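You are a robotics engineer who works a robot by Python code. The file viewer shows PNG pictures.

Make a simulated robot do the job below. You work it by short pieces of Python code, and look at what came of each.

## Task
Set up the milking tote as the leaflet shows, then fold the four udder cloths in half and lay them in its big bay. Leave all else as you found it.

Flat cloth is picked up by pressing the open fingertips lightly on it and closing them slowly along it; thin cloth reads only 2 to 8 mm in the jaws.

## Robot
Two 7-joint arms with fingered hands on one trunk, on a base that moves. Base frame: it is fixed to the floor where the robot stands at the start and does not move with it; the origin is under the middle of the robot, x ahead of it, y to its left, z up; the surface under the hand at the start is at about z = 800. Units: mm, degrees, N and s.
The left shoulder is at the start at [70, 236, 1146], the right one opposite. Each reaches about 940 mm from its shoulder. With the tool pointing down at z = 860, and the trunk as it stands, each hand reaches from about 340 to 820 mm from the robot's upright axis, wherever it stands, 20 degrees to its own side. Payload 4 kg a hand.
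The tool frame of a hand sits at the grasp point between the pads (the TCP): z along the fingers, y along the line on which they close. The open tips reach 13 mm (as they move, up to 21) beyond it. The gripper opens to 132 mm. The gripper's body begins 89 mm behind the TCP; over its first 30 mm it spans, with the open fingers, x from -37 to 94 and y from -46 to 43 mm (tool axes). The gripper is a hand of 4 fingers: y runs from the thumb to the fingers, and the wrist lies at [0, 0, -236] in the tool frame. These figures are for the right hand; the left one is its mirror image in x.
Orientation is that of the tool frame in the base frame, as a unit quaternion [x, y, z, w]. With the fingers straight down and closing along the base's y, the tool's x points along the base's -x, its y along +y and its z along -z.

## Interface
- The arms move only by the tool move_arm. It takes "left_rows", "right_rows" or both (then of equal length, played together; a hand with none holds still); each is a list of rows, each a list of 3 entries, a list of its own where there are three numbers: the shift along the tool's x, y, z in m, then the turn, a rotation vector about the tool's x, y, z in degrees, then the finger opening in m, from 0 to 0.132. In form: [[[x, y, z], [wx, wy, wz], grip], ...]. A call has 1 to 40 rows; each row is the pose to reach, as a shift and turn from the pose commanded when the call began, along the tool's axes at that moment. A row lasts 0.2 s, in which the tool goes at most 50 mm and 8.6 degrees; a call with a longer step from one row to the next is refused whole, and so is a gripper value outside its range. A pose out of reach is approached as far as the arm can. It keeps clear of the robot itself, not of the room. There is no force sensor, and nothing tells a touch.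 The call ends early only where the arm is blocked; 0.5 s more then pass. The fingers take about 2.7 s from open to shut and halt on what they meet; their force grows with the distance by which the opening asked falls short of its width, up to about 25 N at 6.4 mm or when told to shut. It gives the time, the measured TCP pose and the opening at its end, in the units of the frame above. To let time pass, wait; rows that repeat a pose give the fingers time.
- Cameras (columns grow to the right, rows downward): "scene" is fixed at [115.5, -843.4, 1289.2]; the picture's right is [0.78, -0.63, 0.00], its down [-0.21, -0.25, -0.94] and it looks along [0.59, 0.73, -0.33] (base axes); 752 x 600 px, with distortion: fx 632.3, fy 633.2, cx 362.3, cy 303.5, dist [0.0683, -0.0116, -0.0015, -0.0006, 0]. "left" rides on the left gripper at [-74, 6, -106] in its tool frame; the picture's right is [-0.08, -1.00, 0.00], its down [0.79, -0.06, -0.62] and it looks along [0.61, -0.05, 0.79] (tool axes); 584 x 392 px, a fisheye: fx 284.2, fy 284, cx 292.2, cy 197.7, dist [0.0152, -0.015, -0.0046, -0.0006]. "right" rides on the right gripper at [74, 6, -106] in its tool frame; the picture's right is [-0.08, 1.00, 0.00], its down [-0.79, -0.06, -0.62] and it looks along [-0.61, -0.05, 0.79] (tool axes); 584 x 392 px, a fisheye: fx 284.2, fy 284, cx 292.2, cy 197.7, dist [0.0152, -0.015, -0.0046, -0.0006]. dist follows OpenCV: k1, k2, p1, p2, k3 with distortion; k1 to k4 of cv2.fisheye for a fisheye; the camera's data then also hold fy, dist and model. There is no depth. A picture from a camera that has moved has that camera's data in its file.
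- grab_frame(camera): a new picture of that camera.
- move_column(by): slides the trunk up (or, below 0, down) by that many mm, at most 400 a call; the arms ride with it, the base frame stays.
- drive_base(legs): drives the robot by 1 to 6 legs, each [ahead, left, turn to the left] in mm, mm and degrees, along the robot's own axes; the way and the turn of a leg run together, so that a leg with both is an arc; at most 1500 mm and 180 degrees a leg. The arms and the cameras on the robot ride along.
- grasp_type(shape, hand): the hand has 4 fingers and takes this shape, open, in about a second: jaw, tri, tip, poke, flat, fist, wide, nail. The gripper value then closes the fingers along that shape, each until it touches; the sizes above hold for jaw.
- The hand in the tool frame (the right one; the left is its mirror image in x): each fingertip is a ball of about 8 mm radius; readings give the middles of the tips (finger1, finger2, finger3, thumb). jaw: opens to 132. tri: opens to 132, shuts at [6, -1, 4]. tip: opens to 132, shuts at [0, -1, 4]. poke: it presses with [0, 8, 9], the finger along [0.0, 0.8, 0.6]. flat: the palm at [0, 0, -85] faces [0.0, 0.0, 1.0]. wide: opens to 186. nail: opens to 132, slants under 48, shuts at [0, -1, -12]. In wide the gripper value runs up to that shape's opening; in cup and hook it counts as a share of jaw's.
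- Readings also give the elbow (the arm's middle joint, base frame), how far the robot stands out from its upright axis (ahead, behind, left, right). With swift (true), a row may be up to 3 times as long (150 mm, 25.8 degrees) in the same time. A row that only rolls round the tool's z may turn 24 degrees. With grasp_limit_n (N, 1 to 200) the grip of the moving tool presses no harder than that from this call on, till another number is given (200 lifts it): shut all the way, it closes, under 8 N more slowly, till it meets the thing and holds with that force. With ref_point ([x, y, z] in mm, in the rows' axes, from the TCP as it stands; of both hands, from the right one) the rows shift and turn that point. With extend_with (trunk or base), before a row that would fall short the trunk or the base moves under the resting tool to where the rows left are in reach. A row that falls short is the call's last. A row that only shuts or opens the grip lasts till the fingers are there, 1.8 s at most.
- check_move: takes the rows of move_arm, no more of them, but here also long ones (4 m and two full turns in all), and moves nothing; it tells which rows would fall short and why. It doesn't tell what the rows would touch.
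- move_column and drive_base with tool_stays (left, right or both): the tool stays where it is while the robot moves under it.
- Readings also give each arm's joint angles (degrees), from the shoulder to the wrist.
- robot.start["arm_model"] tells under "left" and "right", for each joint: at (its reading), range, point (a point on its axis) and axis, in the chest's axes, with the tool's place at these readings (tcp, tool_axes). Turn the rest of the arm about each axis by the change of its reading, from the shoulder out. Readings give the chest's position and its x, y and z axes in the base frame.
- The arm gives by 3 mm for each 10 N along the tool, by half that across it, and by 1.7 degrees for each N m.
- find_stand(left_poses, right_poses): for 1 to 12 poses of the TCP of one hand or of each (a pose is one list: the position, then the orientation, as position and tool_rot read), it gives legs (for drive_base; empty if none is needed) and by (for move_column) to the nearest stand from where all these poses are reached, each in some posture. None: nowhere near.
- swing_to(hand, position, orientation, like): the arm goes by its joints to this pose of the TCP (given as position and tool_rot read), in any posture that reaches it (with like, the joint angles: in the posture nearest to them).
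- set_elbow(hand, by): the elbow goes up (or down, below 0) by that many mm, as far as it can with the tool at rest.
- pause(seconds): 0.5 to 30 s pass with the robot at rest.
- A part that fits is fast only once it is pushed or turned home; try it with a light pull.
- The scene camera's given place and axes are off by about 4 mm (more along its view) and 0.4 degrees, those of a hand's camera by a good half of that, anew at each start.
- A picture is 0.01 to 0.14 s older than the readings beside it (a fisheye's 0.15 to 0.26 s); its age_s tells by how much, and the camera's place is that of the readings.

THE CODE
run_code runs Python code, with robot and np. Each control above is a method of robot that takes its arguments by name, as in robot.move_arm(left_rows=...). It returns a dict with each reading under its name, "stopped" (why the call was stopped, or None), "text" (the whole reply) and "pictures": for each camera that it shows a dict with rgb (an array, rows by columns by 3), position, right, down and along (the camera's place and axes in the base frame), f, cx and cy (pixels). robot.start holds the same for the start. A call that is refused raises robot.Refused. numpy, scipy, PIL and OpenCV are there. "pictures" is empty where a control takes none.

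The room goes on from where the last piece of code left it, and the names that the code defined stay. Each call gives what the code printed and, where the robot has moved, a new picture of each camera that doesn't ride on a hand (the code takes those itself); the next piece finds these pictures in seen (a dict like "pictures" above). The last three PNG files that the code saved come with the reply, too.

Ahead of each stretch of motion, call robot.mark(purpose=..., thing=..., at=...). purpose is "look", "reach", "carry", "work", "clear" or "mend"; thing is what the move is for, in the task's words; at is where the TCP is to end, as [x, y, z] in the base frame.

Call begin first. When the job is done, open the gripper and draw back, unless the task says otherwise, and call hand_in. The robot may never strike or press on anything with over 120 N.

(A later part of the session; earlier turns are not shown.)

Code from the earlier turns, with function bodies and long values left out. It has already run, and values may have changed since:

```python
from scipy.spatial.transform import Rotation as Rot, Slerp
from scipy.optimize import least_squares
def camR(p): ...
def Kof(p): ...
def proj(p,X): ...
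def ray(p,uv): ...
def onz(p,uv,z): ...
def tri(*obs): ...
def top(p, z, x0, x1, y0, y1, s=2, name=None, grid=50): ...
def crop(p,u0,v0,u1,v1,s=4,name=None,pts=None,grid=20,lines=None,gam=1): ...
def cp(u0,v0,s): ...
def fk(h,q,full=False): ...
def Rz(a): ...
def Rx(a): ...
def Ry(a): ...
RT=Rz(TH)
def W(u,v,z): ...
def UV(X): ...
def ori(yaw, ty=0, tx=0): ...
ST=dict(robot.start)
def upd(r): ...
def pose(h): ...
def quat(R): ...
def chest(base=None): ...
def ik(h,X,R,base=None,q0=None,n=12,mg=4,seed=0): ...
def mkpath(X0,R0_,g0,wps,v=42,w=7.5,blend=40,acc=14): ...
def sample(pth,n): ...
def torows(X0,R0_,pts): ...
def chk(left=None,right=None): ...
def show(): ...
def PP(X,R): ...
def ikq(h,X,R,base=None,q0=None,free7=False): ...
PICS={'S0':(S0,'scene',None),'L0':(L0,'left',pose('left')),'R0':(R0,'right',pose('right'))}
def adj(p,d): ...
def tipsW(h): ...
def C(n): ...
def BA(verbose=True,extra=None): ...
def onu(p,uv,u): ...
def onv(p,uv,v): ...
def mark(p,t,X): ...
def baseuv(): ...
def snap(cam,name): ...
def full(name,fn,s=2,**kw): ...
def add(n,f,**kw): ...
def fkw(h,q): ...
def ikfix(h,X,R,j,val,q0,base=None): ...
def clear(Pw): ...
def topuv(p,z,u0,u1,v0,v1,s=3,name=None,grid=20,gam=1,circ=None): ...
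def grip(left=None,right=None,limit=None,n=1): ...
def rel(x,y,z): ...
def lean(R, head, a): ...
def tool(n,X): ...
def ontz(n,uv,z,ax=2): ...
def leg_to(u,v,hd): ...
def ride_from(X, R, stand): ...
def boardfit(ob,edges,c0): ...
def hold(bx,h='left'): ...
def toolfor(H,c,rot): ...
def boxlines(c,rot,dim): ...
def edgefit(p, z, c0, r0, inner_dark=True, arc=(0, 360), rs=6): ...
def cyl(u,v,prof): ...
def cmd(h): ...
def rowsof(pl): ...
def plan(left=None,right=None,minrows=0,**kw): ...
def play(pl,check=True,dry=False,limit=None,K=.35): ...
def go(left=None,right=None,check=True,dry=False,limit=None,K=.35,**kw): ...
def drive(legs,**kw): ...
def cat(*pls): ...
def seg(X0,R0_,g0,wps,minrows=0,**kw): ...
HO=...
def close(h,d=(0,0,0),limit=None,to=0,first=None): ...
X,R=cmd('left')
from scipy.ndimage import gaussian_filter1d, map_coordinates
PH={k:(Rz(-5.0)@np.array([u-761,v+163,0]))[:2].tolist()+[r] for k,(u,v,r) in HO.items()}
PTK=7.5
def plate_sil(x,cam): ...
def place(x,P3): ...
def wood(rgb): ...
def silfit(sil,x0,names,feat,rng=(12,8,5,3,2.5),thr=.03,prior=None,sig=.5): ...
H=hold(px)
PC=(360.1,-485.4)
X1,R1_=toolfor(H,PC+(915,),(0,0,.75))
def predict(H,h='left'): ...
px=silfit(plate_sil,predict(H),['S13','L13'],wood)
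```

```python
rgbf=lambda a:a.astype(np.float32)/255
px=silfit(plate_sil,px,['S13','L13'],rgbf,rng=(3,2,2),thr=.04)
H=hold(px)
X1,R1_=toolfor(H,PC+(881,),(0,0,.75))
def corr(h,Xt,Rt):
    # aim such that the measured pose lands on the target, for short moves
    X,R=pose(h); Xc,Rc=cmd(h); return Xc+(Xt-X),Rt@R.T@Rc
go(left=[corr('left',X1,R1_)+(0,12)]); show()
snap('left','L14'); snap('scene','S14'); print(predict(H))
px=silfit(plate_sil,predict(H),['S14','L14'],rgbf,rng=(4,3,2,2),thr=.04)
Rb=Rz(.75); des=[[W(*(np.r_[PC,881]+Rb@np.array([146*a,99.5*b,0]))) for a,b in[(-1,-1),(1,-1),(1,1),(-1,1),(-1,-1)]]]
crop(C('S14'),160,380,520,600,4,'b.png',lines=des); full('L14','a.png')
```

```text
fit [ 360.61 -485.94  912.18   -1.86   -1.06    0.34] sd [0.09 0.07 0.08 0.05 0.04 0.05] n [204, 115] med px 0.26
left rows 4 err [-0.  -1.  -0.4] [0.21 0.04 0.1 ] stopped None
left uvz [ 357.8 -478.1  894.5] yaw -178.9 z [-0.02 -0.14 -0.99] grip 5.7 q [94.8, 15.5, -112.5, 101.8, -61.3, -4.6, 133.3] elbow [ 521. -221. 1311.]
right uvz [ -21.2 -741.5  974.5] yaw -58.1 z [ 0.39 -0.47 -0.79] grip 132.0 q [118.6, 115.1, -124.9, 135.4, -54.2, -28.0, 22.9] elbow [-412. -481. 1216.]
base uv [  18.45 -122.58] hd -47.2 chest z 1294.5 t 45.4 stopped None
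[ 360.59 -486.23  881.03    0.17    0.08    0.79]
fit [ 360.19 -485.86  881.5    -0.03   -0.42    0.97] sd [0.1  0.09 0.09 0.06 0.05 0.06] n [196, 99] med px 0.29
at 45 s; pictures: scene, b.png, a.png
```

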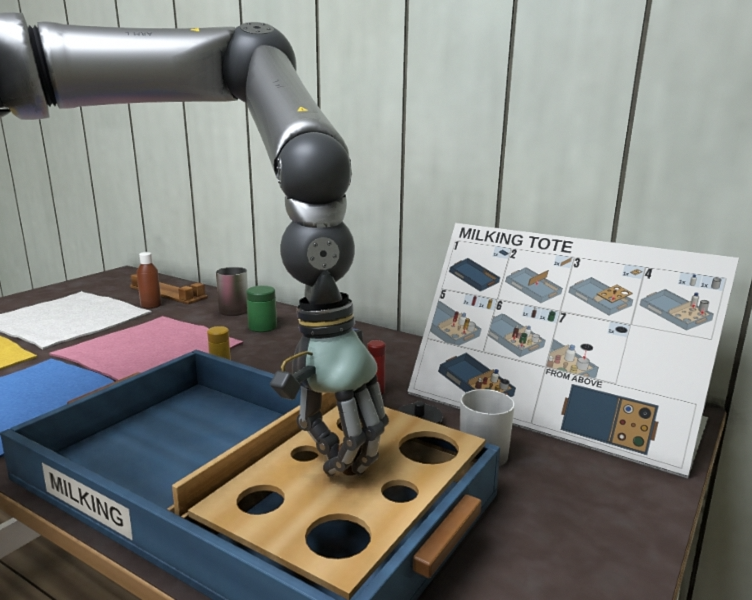

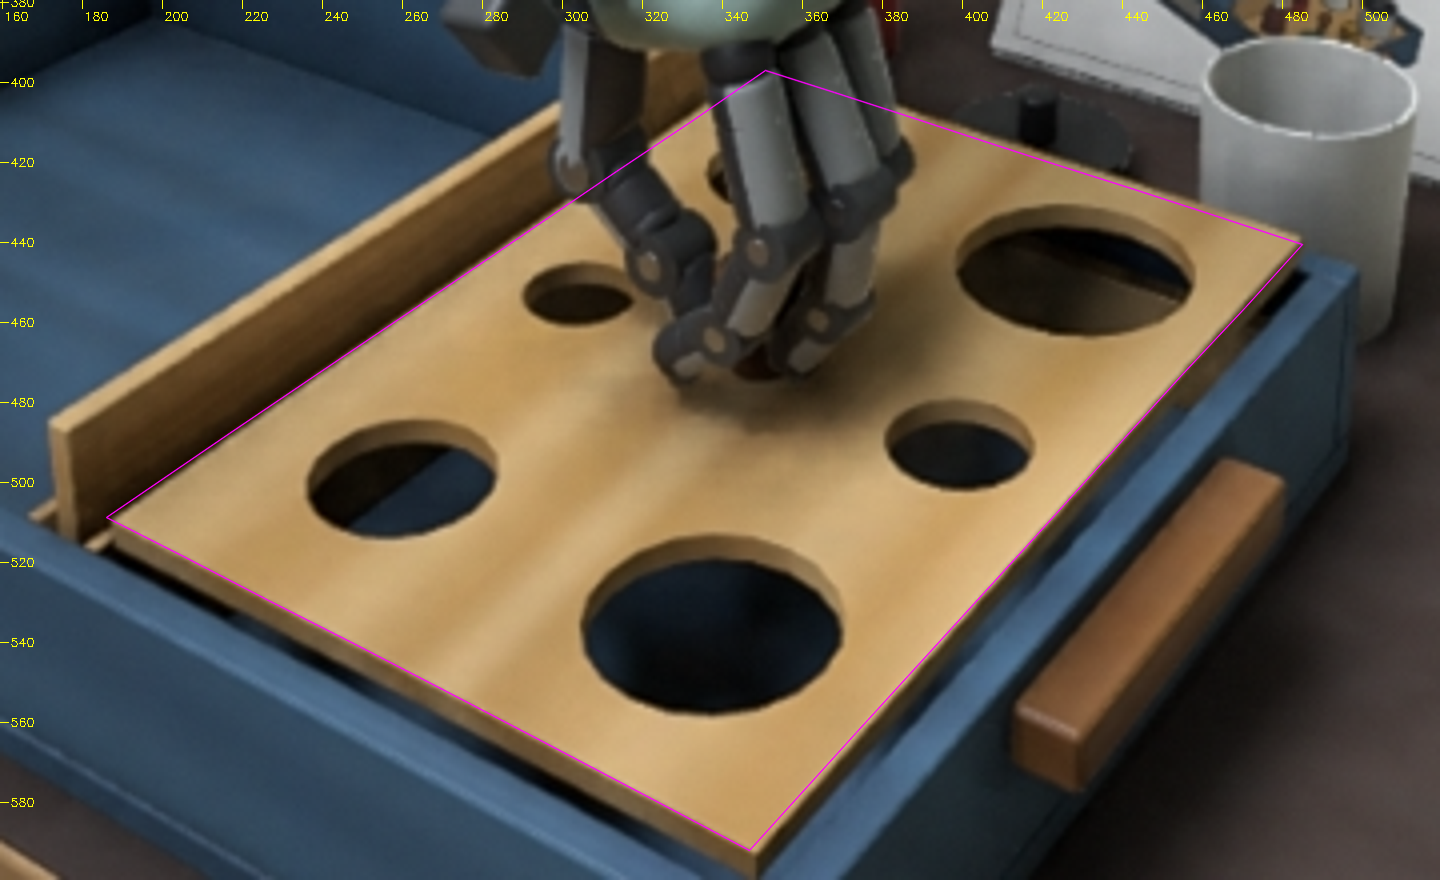

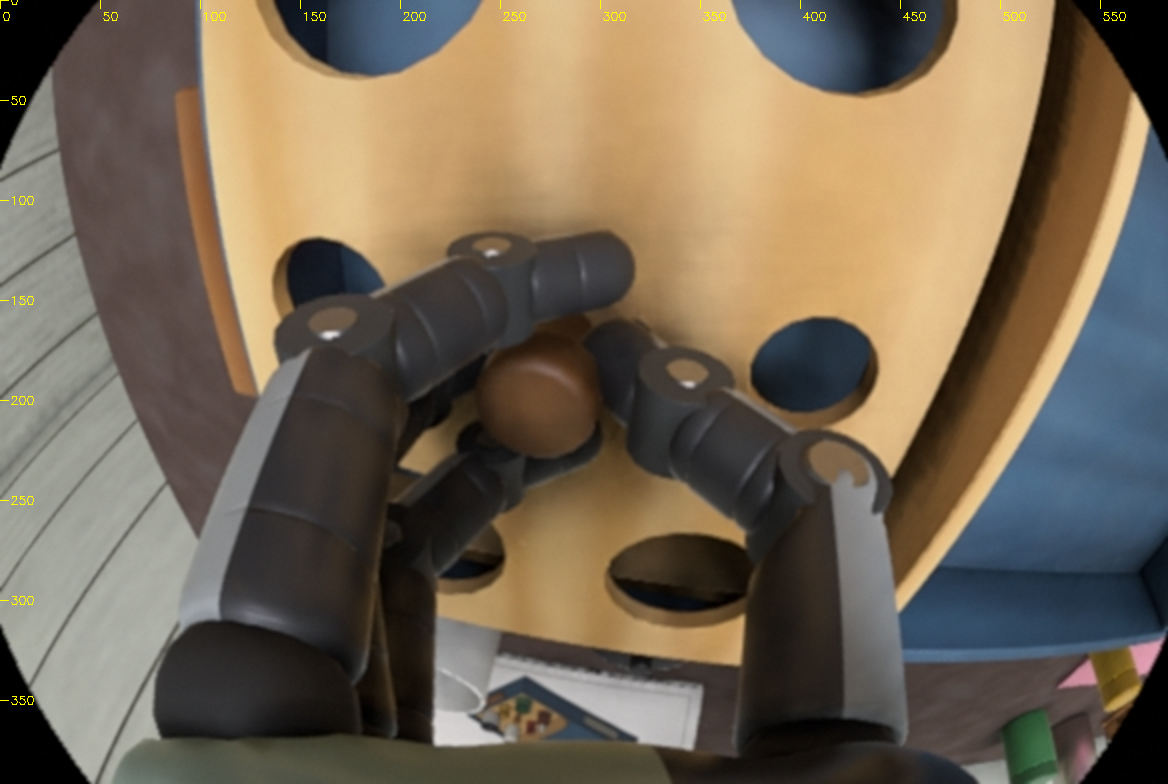

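```python
H=hold(px); X,R=cmd('left')
go(left=[(X+W(0,.3,-23),Rz(-.15)@R,0,6)],K=0); show()
snap('left','L15'); snap('scene','S15'); print(predict(H))
px=silfit(plate_sil,predict(H),['S15','L15'],rgbf,rng=(4,3,2,2),thr=.04)
crop(C('S15'),160,380,520,600,4,'b.png'); full('L15','a.png')
```

```text
left rows 5 err [ 0.4 -1.3  1.1] [0.01 0.05 0.23] stopped None
left uvz [ 358.3 -478.4  872.9] yaw -178.8 z [-0.02 -0.15 -0.99] grip 5.7 q [92.4, 15.0, -113.6, 100.2, -59.8, -6.5, 132.0] elbow [ 521. -224. 1296.]
right uvz [ -21.3 -741.5  974.4] yaw -58.1 z [ 0.39 -0.47 -0.79] grip 132.0 q [118.6, 115.1, -125.0, 135.4, -54.2, -28.0, 22.9] elbow [-412. -481. 1216.]
base uv [  18.45 -122.58] hd -47.2 chest z 1294.5 t 46.7 stopped None
[ 360.61 -486.22  859.91   -0.15   -0.4     0.99]
fit [ 359.83 -485.93  860.02   -0.09   -0.16    0.37] sd [0.08 0.08 0.07 0.07 0.04 0.06] n [177, 118] med px 0.27
at 47 s; pictures: scene, b.png, a.png
```

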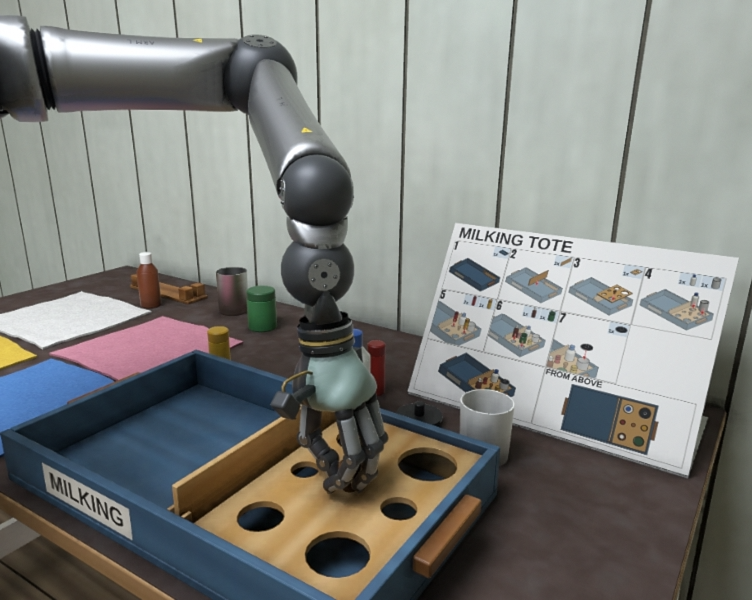

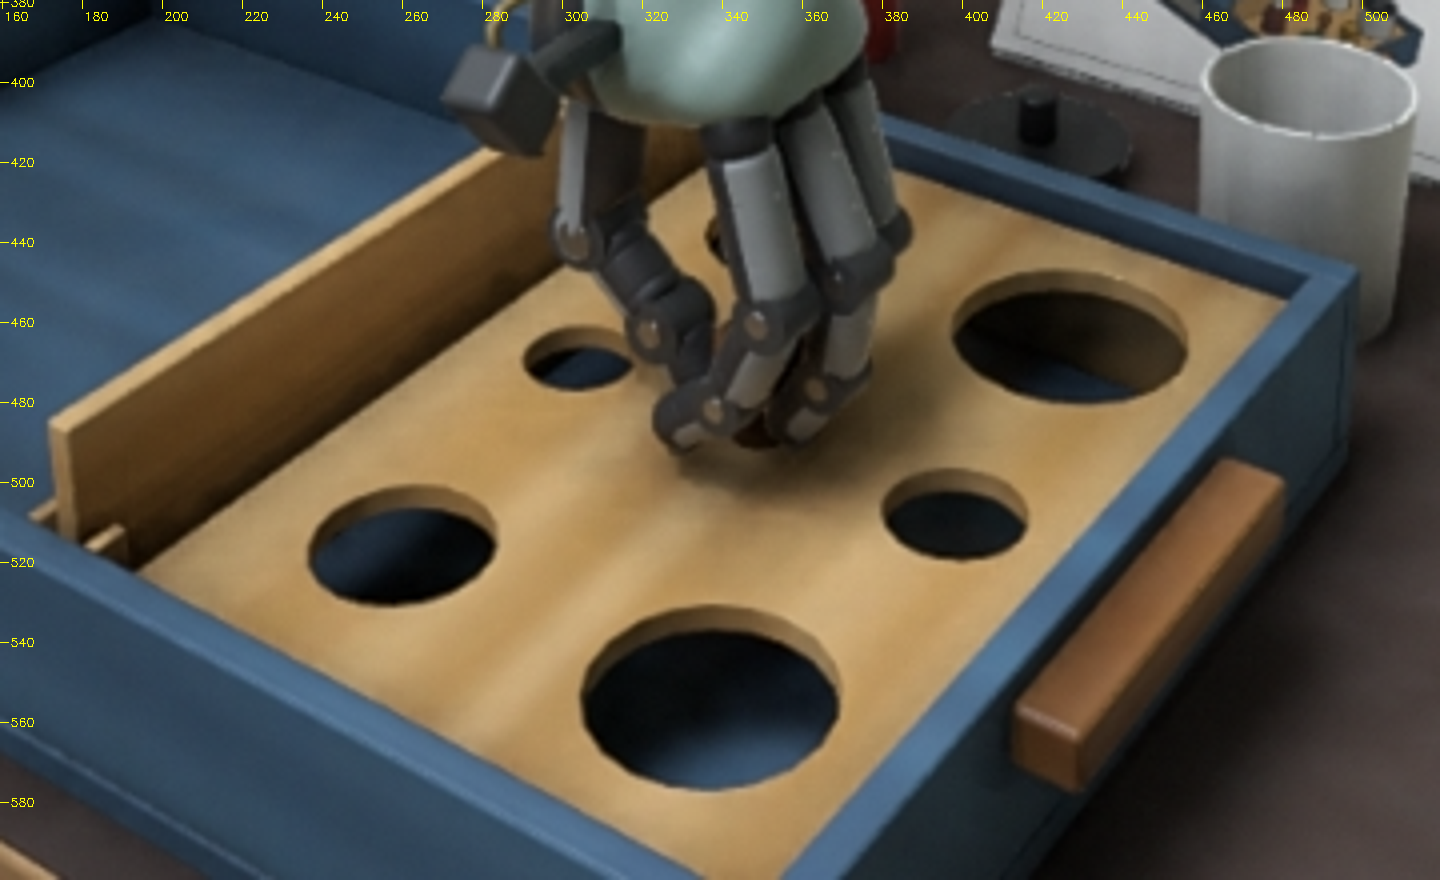

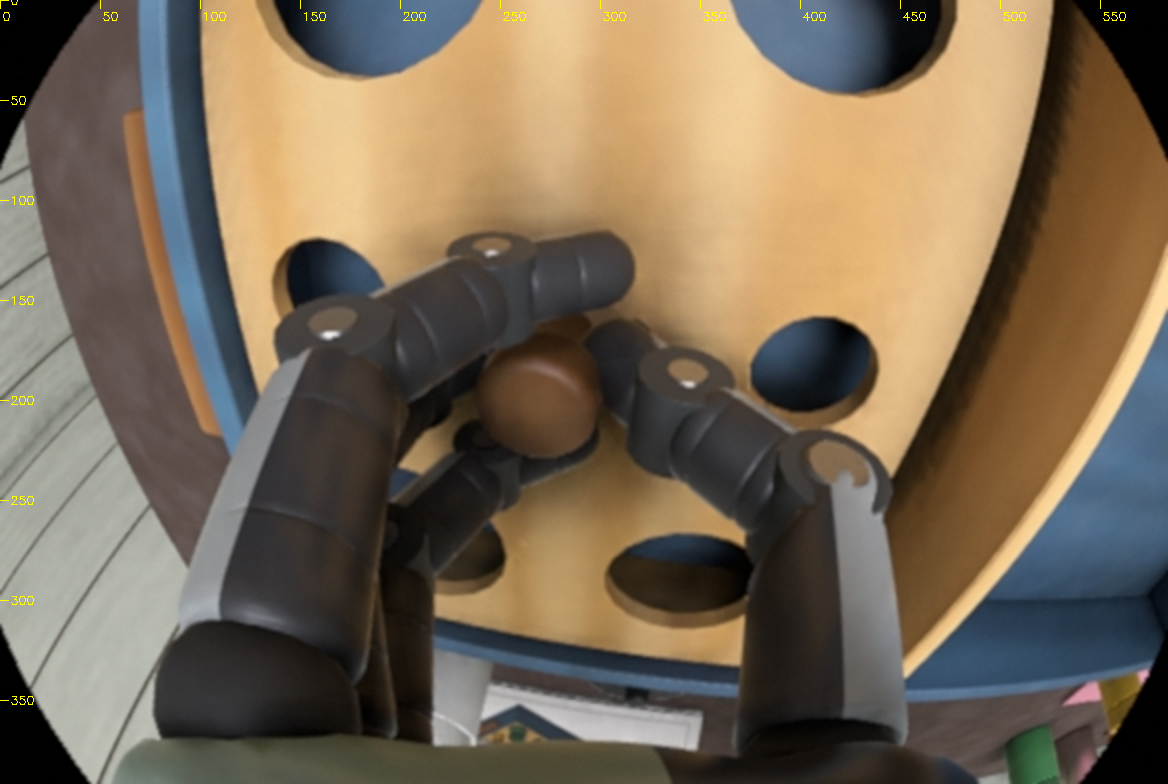

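```python
for nm_,z,c,r in [('white cup',885,(594.4,-545.8),35),('steel',897,(819,168),33),('green',885,(781,46),28),('red',890.5,(667.6,-317.5),14),('yel',889.5,(561.3,-61.4),17),('blue',940,(583.5,-329.3),14),('lid',812,(628,-424),34),('brown',925.4,(738.2,352.4),11)]:
    print(nm_,[(n,)+tuple(np.round(a,1).tolist() if not isinstance(a,float) else round(a,2) for a in edgefit(C(n),z,c,r,None,rs=4)) for n in(('R1','S1') if nm_ not in('yel','brown') else ('L1','S1'))])
fr=[robot.grab_frame(camera='scene')['pictures']['scene']['rgb'].astype(float) for i in range(8)]
SA=dict(C('S15')); SA['rgb']=np.mean(fr,0).astype(np.uint8)
crop(SA,630,262,735,337,12,'a.png',grid=0); crop(SA,535,310,640,385,12,'b.png',grid=0)
print(SA['rgb'][280:288,712:722].mean(2).round(0)); print(SA['rgb'][277:286,690:697].mean(2).round(0))
Ls=cyl(583.5,-329.3,[(802,25),(903,25),(922,14),(940,14)])+cyl(667.6,-317.5,[(802,13.5),(872,13.5),(890.5,13.5)])+cyl(561.3,-61.4,[(802,16.5),(870,16.5),(889.5,16.5)])+cyl(781,46,[(802,28.5),(868,28.5),(885,28.5)])+cyl(819,168,[(802,32),(897,32)])+cyl(738.2,352.4,[(802,21.5),(890,21.5),(908,11.5),(925.4,11.5)])+cyl(628,-424,[(812,34),(812,6),(830,6)])
crop(C('S1'),125,240,455,440,5,'c.png',lines=Ls)
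```

```text
white cup [('R1', [594.5, -549.0, 35.1], 1.17), ('S1', [597.5, -546.1, 35.1], 0.6)]
steel [('R1', [818.6, 169.4, 33.1], 0.88), ('S1', [820.4, 169.4, 32.6], 1.05)]
green [('R1', [782.1, 46.4, 29.6], 0.32), ('S1', [780.9, 46.3, 30.6], 0.47)]
red [('R1', [667.8, -317.5, 14.0], 0.7), ('S1', [667.3, -316.6, 15.2], 0.97)]
yel [('L1', [561.2, -62.4, 17.7], 0.46), ('S1', [561.3, -60.6, 19.1], 0.5)]
blue [('R1', [583.4, -330.0, 14.9], 0.25), ('S1', [583.6, -329.6, 15.0], 0.41)]
lid [('R1', [628.2, -424.3, 36.4], 0.26), ('S1', [628.9, -424.1, 34.7], 1.2)]
brown [('L1', [737.9, 353.8, 12.7], 0.16), ('S1', [736.4, 352.3, 12.6], 0.46)]
[[148.  84.  99. 124. 127. 123. 115. 100. 102. 157.]
 [118.  95. 104. 100.  97. 105. 106. 100. 121. 182.]
 [103. 100. 115. 121. 127. 134. 137. 130. 136. 194.]
 [100. 105. 118. 125. 131. 137. 138. 131. 147. 197.]
 [ 98. 109. 119. 126. 132. 136. 135. 129. 167. 198.]
 [ 97. 112. 121. 127. 133. 137. 134. 127. 186. 200.]
 [100. 113. 122. 128. 134. 137. 132. 129. 196. 201.]
 [110. 114. 121. 128. 133. 134. 133. 149. 197. 200.]]
[[195. 168. 148. 130. 126. 139. 175.]
 [184. 148. 160. 184. 190. 182. 169.]
 [169. 131. 143. 162. 169. 166. 168.]
 [156. 125. 140. 152. 158. 158. 179.]
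 [147. 128. 144. 155. 158. 158. 191.]
 [137. 132. 148. 157. 158. 160. 198.]
 [125. 135. 151. 158. 158. 169. 199.]
 [125. 134. 149. 155. 158. 183. 199.]
 [168. 143. 147. 150. 169. 196. 200.]]
at 47 s; pictures: a.png, b.png, c.png
```

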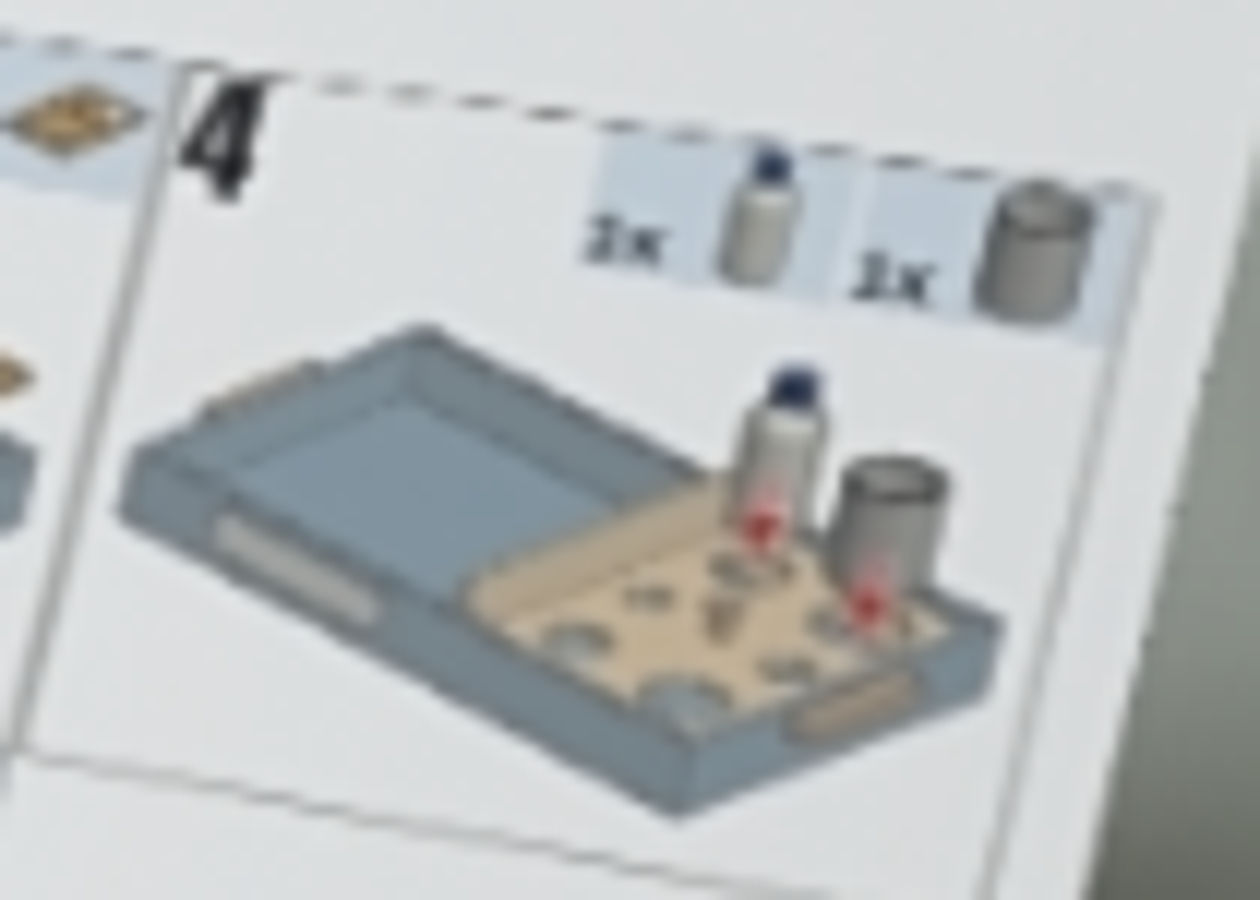

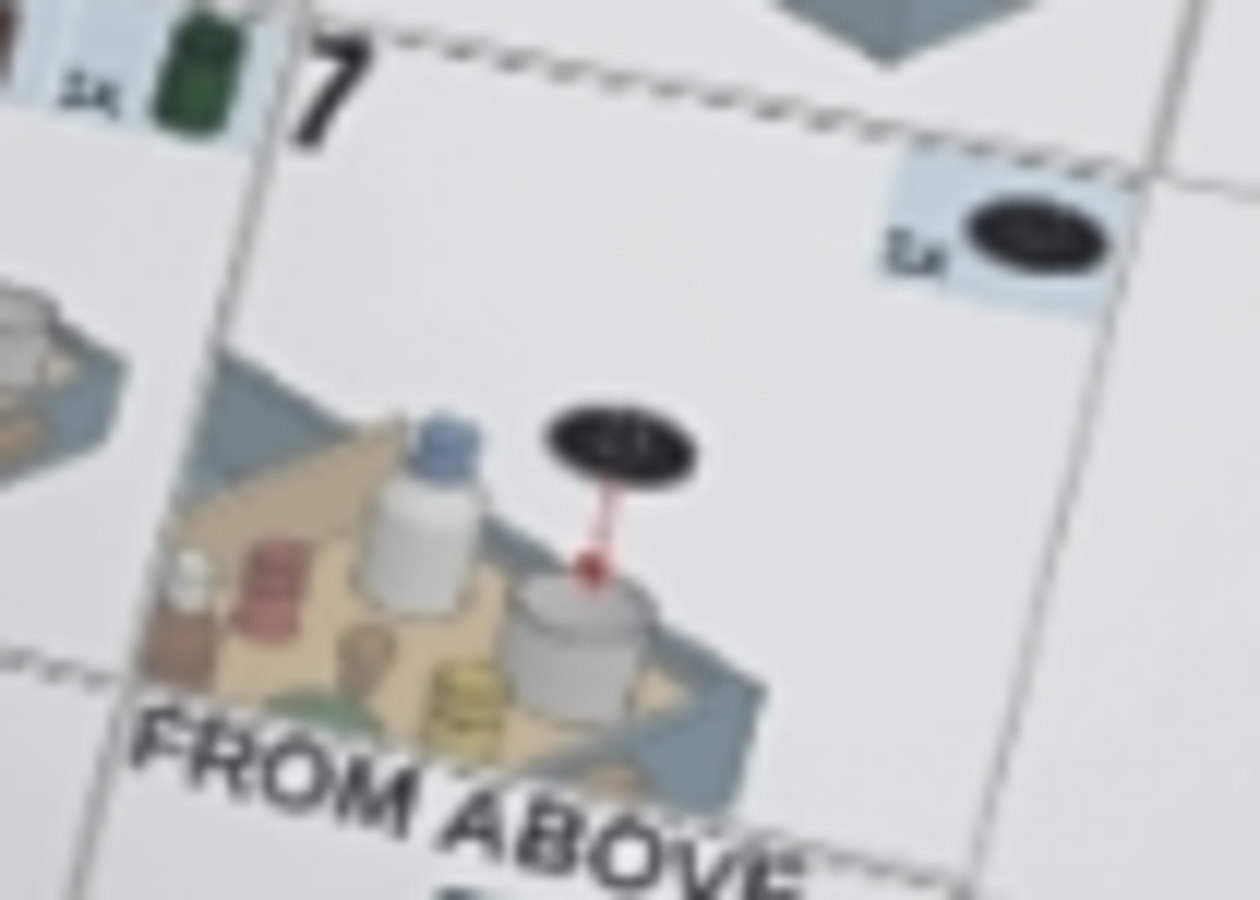

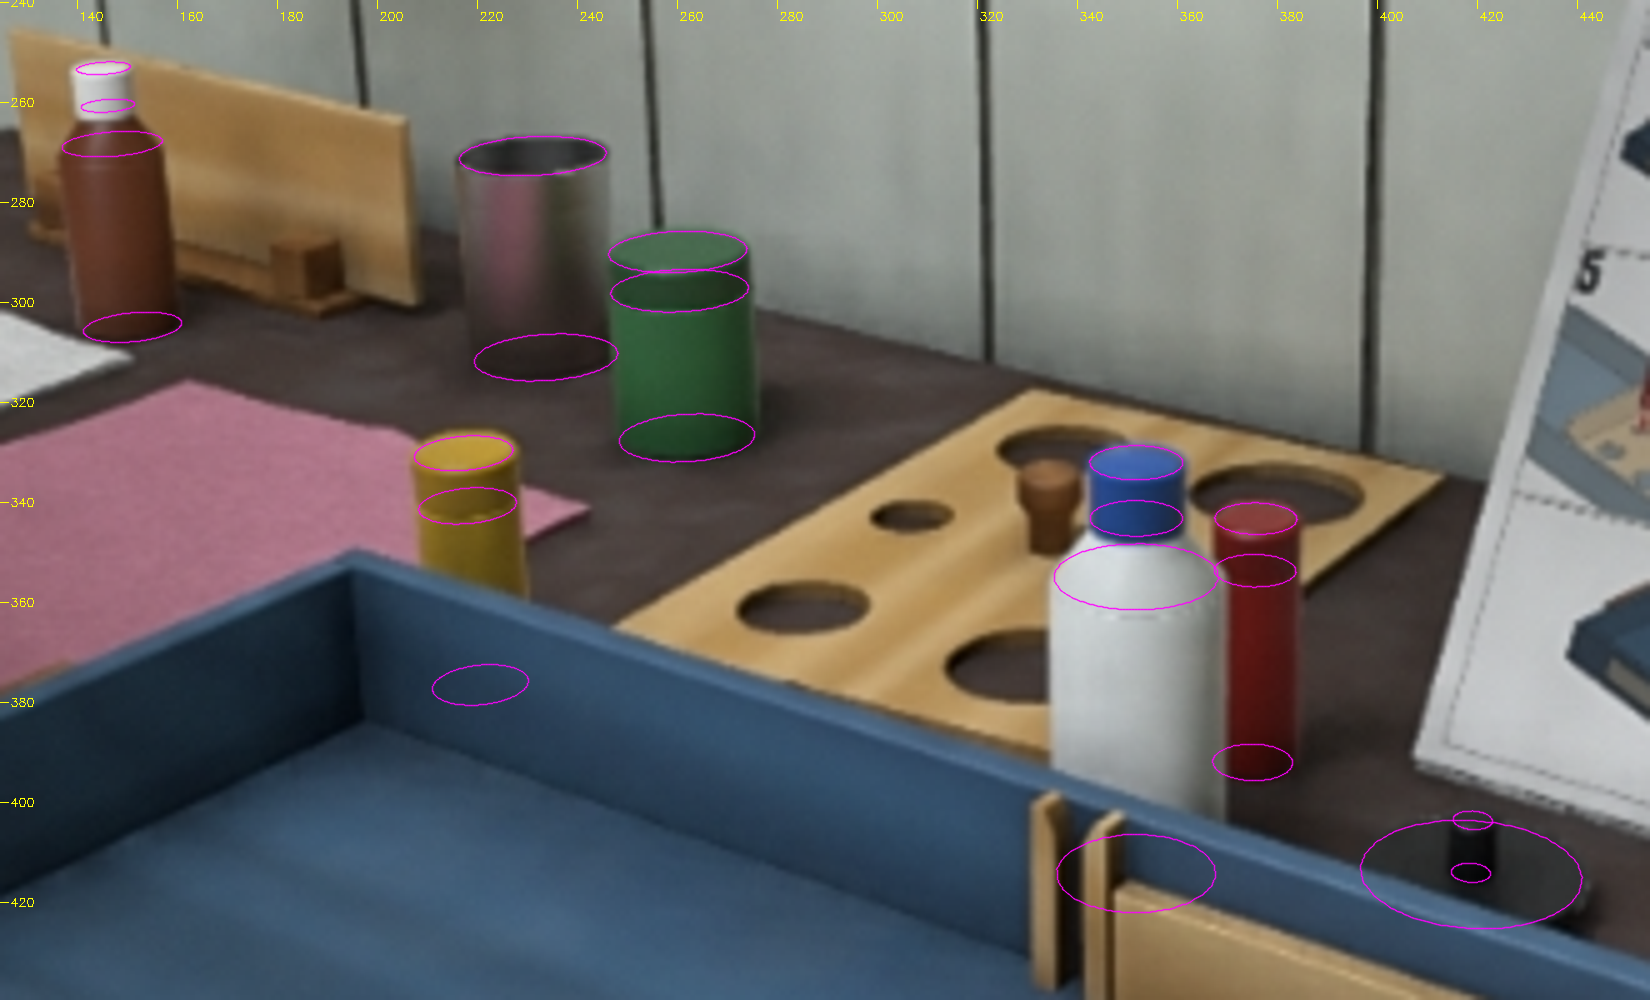

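```python
X,R=cmd('left')
mark('clear','rack plate',X+[0,0,70])
play({'left':[(X-[0,0,1],R,12),(X+W(0,-1.5,-.5),R,22),(X+W(0,-4,1),R,32),(X+W(0,-6,3),R,42),(X+W(0,-7,6),R,52)]},check=False,K=0)
print(ST['left_fingertips'])
Rg=ori(180,tx=-2.5); print(UV(Rg[:,2]))
def gpose(u,v,z,R): return W(u,v,z)-R@np.array([0,-.5,3.7])
Xg=gpose(583.5,-329.6,889,Rg)
mark('reach','white bottle',Xg)
X,R=cmd('left')
go(left=[(X+[0,0,55],R,60),(W(520,-370,970),Rg,80),(Xg+[0,0,72],Rg,80,25),(Xg,Rg,78,18)]); show()
snap('left','L16'); snap('scene','S16'); print(UV(tipsW('left')))
full('L16','a.png',lines=cyl(583.5,-329.6,[(802,26),(900,26),(919,15),(940,15)]))
px=silfit(plate_sil,px,['S16'],rgbf,rng=(3,2,2),thr=.04,prior=([360,-486,859,0,0,.5],[5,5,1.5,.1,.1,2]))
```

```text
left rows 5 err [ 0.3 -0.  -1.3] [-0.01 -0.18  0.23] stopped None
[[-23.3, 22.3, 4.9], [0.2, 31.1, 6.4], [22.8, 22.8, 5.7], [-0.5, -28.7, 2.9]]
[ 0.   -0.04 -1.  ]
left rows 16 err [ 0.9 -0.4 -0.8] [-0.16  0.04 -0.03] stopped None
left uvz [ 584.4 -330.3  891.9] yaw 180.0 z [-0.   -0.05 -1.  ] grip 78.6 q [100.1, 44.4, -121.6, 98.7, -61.9, 2.9, 100.4] elbow [ 586.  -54. 1329.]
right uvz [ -21.1 -741.3  974.6] yaw -58.1 z [ 0.39 -0.47 -0.79] grip 132.0 q [118.6, 115.1, -125.0, 135.2, -54.1, -27.9, 22.7] elbow [-410. -481. 1216.]
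base uv [  18.45 -122.58] hd -47.2 chest z 1295.2 t 51.8 stopped None
[[ 561.66 -377.55  890.  ]
 [ 583.86 -377.78  889.6 ]
 [ 607.06 -377.3   889.26]
 [ 584.01 -281.65  885.84]]
fit [ 360.6  -488.02  859.14    0.21    0.14    0.79] sd [0.53 0.43 0.49 0.08 0.07 0.08] n [227] med px 0.24
at 52 s; pictures: scene, a.png
```

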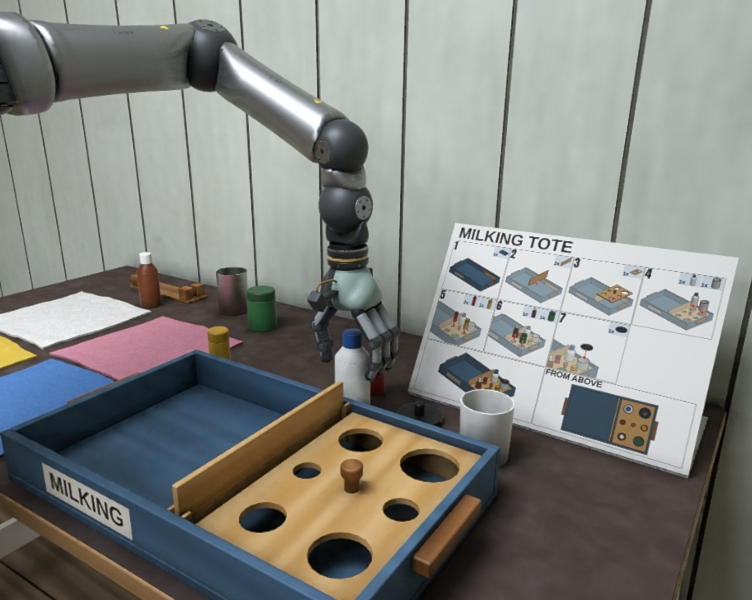

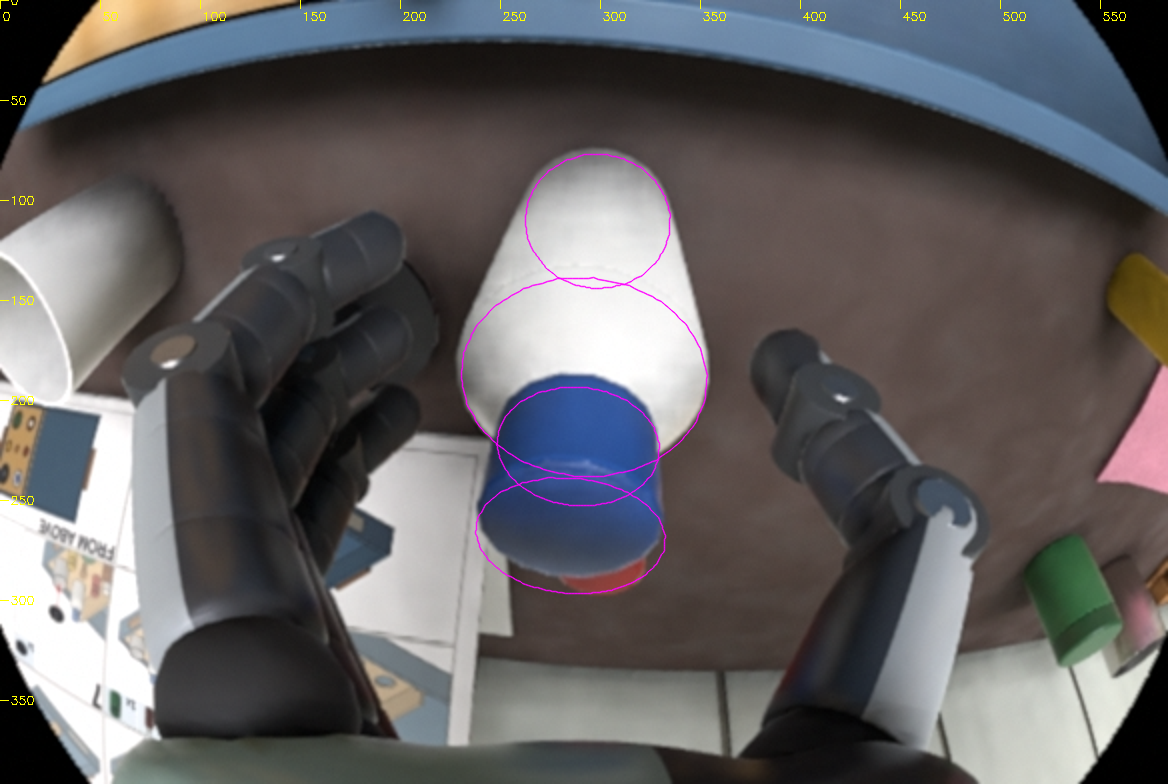

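```python
def rev_sil(segs,arcs):
    # segs: (z0,z1,r) cylinder sides; arcs: (z,r,'near'|'far'|'all')
    def sil(x,cam):
        R=Rot.from_rotvec(np.radians(x[3:6])).as_matrix(); o=R.T@(UV(cam['position'])-x[:3]); a0=np.arctan2(o[1],o[0]); D=np.hypot(o[0],o[1]); P_=[];N=[];T=[]
        for z0,z1,r in segs:
            if D<=r*1.05: continue
            for s in(-1,1):
                a=a0+s*np.arccos(r/D)
                for z in np.arange(z0,z1,3): P_.append((r*np.cos(a),r*np.sin(a),z)); N.append((np.cos(a),np.sin(a),0)); T.append((0,0,1))
        for z,r,w in arcs:
            lim=np.arccos(min(r/D,1))
            A={'near':np.linspace(-lim,lim,16)*.9,'far':np.pi+np.linspace(-1,1,20)*(np.pi-lim)*.9,'all':np.linspace(0,2*np.pi,36,endpoint=False)}[w]+a0
            for a in A: P_.append((r*np.cos(a),r*np.sin(a),z)); N.append((np.cos(a),np.sin(a),0)); T.append((-np.sin(a),np.cos(a),0))
        return np.array(P_,float),np.array(N,float),np.array(T,float)
    return sil
WB=rev_sil([(3,96,26.3),(118,135,15)],[(1,26,'near'),(137,14.5,'far'),(116,15,'near')])
bx=silfit(WB,[582,-329.6,802,0,0,0],['L16','S16','R1','S1'],rgbf,rng=(6,4,3,2),thr=.02,prior=([582,-329.6,802,0,0,0],[9,9,2,.05,.05,.05]))
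bx1=silfit(WB,bx,['L16'],rgbf,rng=(6,4,3,2),thr=.02,prior=([582,-329.6,802,0,0,0],[9,9,2,.05,.05,.05]))
close('left',(bx1[0]-584.0,bx1[1]+329.7,0),limit=14); print(ST['left_grip_width'],ST['left_fingertips'])
snap('left','L17'); snap('scene','S17')
bx=silfit(WB,bx1,['L17','S17'],rgbf,rng=(8,6,4,3,2),thr=.02,prior=(bx1,[9,9,2,3,3,.05]))
full('L17','a.png',pts=place(bx,WB(bx,C('L17'))[0]))
```

```text
fit [ 581.86 -330.26  800.61   -0.16    0.39    0.  ] sd [0.14 0.11 0.13 0.06 0.09 0.05] n [123, 68, 124, 97] med px 0.71
fit [ 581.32 -330.39  801.03   -0.25    0.39    0.  ] sd [0.15 0.09 0.2  0.05 0.11 0.05] n [125] med px 0.27
left rows 3 err [-0.4  0.3  1.7] [-0.22  0.04  0.09] stopped None
45.4 [[-23.3, 20.4, 4.8], [0.0, 33.0, 5.0], [22.7, 26.6, 4.7], [-0.3, -36.6, 3.8]]
fit [ 581.57 -330.65  804.24   -0.1     0.28   -0.  ] sd [0.14 0.09 0.13 0.05 0.1  0.05] n [116, 90] med px 0.26
at 54 s; pictures: scene, a.png
```

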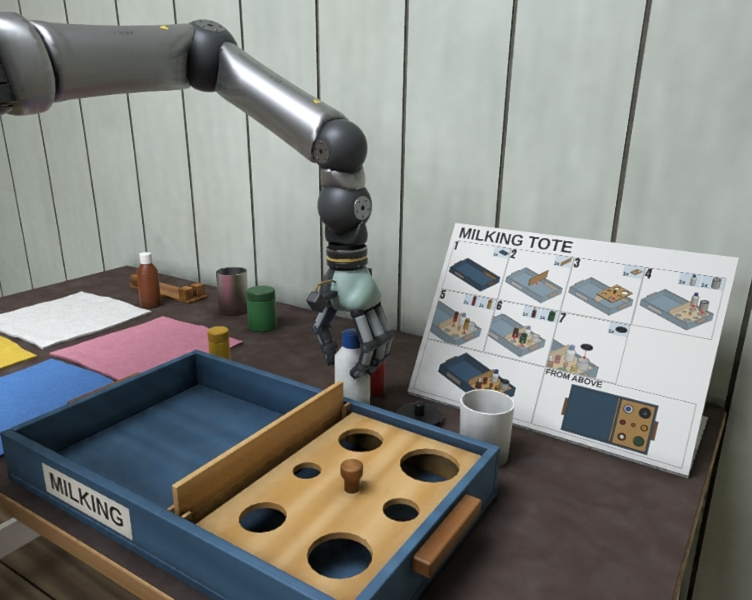

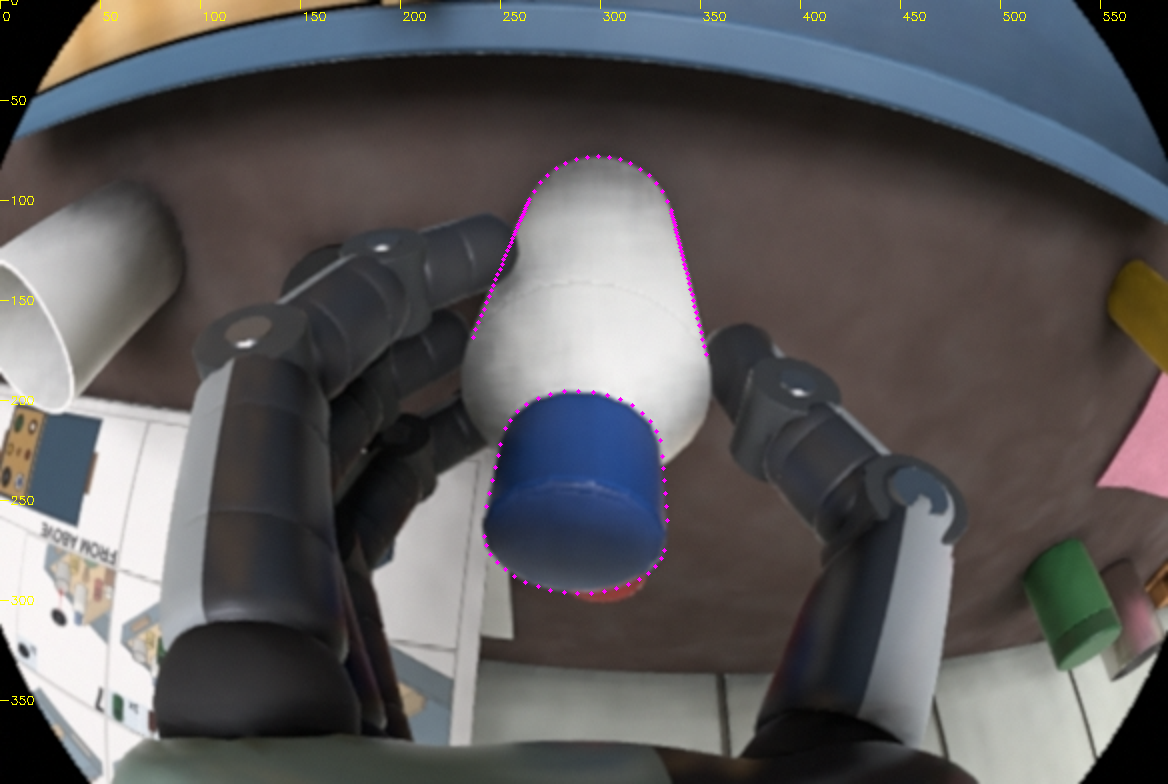

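```python
PLATE=np.array([360.4,-487.6,859,0,0,.75])
PH={'NL':(-92,50,24.7),'NR':(-92,-50,31.7),'ML':(0,64.7,16.7),'MR':(0,-64.7,19.6),'FR':(92,-50,35.6),'FL':(92,50,28.4)}
def hole(k): return (PLATE[:3]+Rz(PLATE[5])@np.array([PH[k][0],PH[k][1],0]))[:2]
H=hold(bx); hu,hv=hole('FL'); print(hu,hv)
X,R=cmd('left'); X1,R1_=toolfor(H,(hu,hv,868),(0,0,0))
mark('carry','white bottle',X1-[0,0,55])
go(left=[(X+W(-4,-6,108),R,0,30),(X1+W(45,8,48),R1_,0,30),(X1+[0,0,30],R1_,0,25),(X1,R1_,0,15)],blend=50); show(); print(ST['left_grip_width'],ST['left_fingertips'])
def over(n,k,sil,H,box=None):
    global bx,pxl
    snap('left','L'+n); snap('scene','S'+n); x0=predict(H); print('pred',x0)
    bx=silfit(sil,x0,['L'+n,'S'+n],rgbf,rng=(8,6,4,3,2),thr=.02,prior=(x0,[9,9,3,4,4,.05]))
    pxl=silfit(plate_sil,PLATE,['L'+n],rgbf,rng=(5,3,2,2),thr=.04,prior=(PLATE,[3,3,2,.1,.1,.3]))
    hu,hv=hole(k); ring=cyl(hu,hv,[(859,PH[k][2])])
    print('hole',hu,hv,'miss',bx[0]-hu,bx[1]-hv)
    full('L'+n,'a.png',pts=place(bx,sil(bx,C('L'+n))[0]),lines=ring)
    c=proj(C('S'+n),W(hu,hv,900)).astype(int); crop(C('S'+n),c[0]-80,max(c[1]-90,0),c[0]+80,min(c[1]+70,600),6,'b.png',pts=place(bx,sil(bx,C('S'+n))[0]),lines=ring)
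over('18','FL',WB,H)
```

```text
451.7376383582414 -436.400040828736
left rows 14 err [-0.7  0.2 -0.7] [-0.1   0.28 -0.  ] stopped None
left uvz [ 449.7 -436.2  957.2] yaw -179.9 z [-0.   -0.05 -1.  ] grip 41.6 q [103.2, 25.1, -112.5, 101.8, -68.7, 6.6, 123.2] elbow [ 549. -165. 1359.]
right uvz [ -21.3 -741.5  974.5] yaw -58.1 z [ 0.39 -0.47 -0.79] grip 132.0 q [118.6, 115.2, -125.1, 135.3, -53.9, -28.0, 22.6] elbow [-412. -485. 1218.]
base uv [  18.45 -122.58] hd -47.2 chest z 1296.2 t 57.4 stopped None
41.6 [[-22.7, 17.9, 5.1], [0.2, 31.4, 5.3], [22.7, 26.0, 4.0], [-0.6, -33.9, 3.4]]
pred [ 450.61 -436.35  867.34   -0.1     0.28   -0.  ]
fit [ 449.15 -436.87  866.66   -0.26    1.44   -0.  ] sd [0.14 0.09 0.18 0.06 0.1  0.05] n [104, 116] med px 0.28
fit [ 359.07 -488.63  858.64   -0.04   -0.      0.65] sd [0.14 0.14 0.24 0.12 0.1  0.08] n [72] med px 0.25
hole 451.7376383582414 -436.400040828736 miss -2.584104358775676 -0.4709245768627284
at 57 s; pictures: scene, a.png, b.png
```

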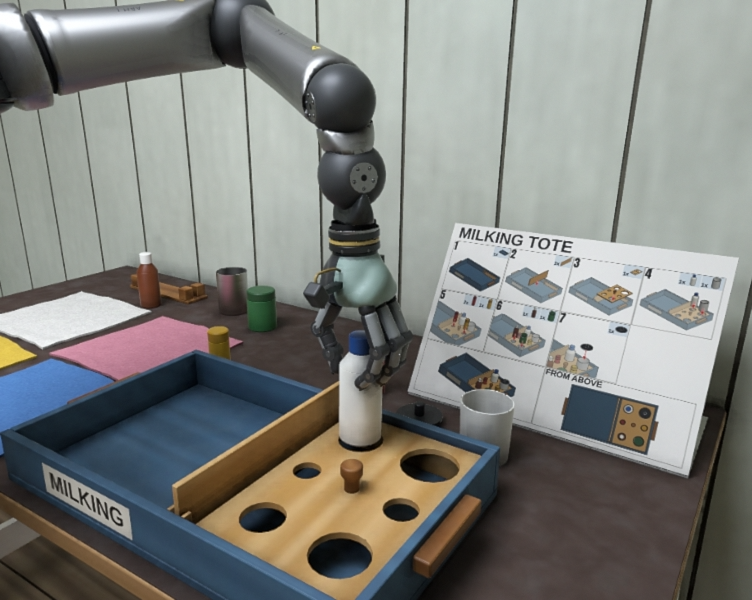

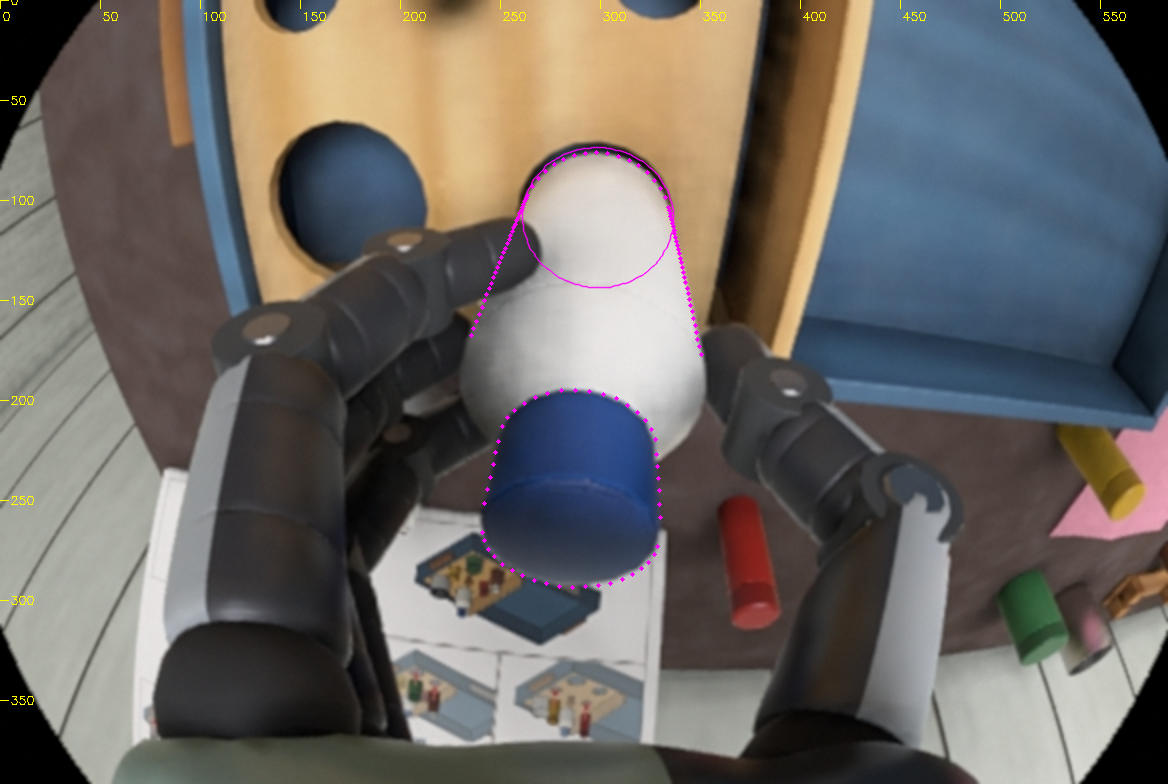

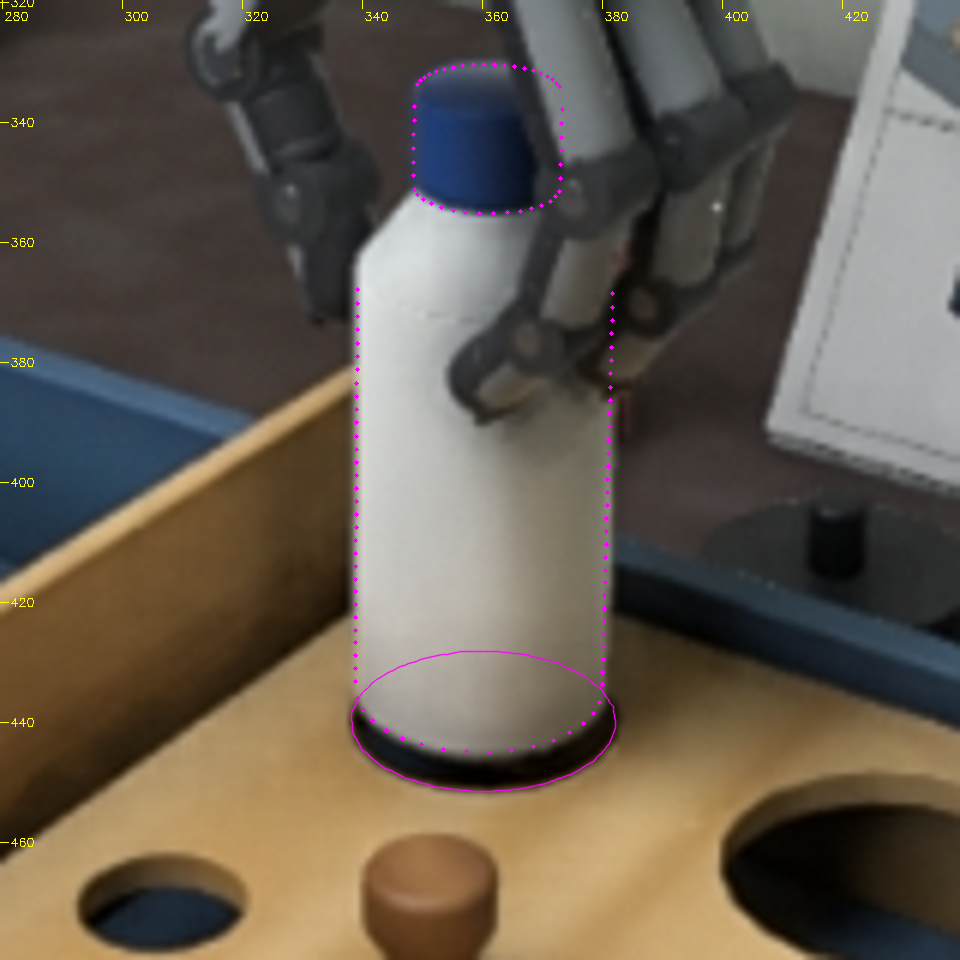

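```python
def insert(k,zb=812.5,w=1.,vz=12):
    H=hold(bx); P0=PLATE.copy(); pl=w*pxl+(1-w)*P0
    hu,hv=(pl[:3]+Rz(pl[5])@np.array([PH[k][0],PH[k][1],0]))[:2]
    A=corr('left',*toolfor(H,(hu,hv,862),(0,0,0))); B=corr('left',*toolfor(H,(hu,hv,zb),(0,0,0)))
    print('shift',UV(A[0]-cmd('left')[0]))
    go(left=[A+(0,5),B+(0,vz)],blend=4,K=0); return H
H=insert('FL',zb=812)
snap('left','L19'); snap('scene','S19'); x0=predict(H); print(x0)
WB2=rev_sil([(50,96,26.3),(118,135,15)],[(137,14.5,'far'),(116,15,'near')])
bx=silfit(WB2,x0,['L19','S19'],rgbf,rng=(8,6,4,3,2),thr=.02,prior=(x0,[9,9,3,4,4,.05]))
full('L19','a.png',pts=place(bx,WB2(bx,C('L19'))[0]))
```

```text
shift [-0.94 -1.12 -4.67]
left rows 7 err [ 0.4 -1.1  4. ] [-0.34 -0.11 -0.19] stopped None
[ 451.82 -439.28  816.48   -0.27   -0.3    -0.19]
fit [ 447.84 -438.89  816.19   -0.6     2.1    -0.19] sd [0.6  0.26 0.14 0.13 0.3  0.05] n [70, 64] med px 0.29
at 59 s; pictures: scene, a.png
```

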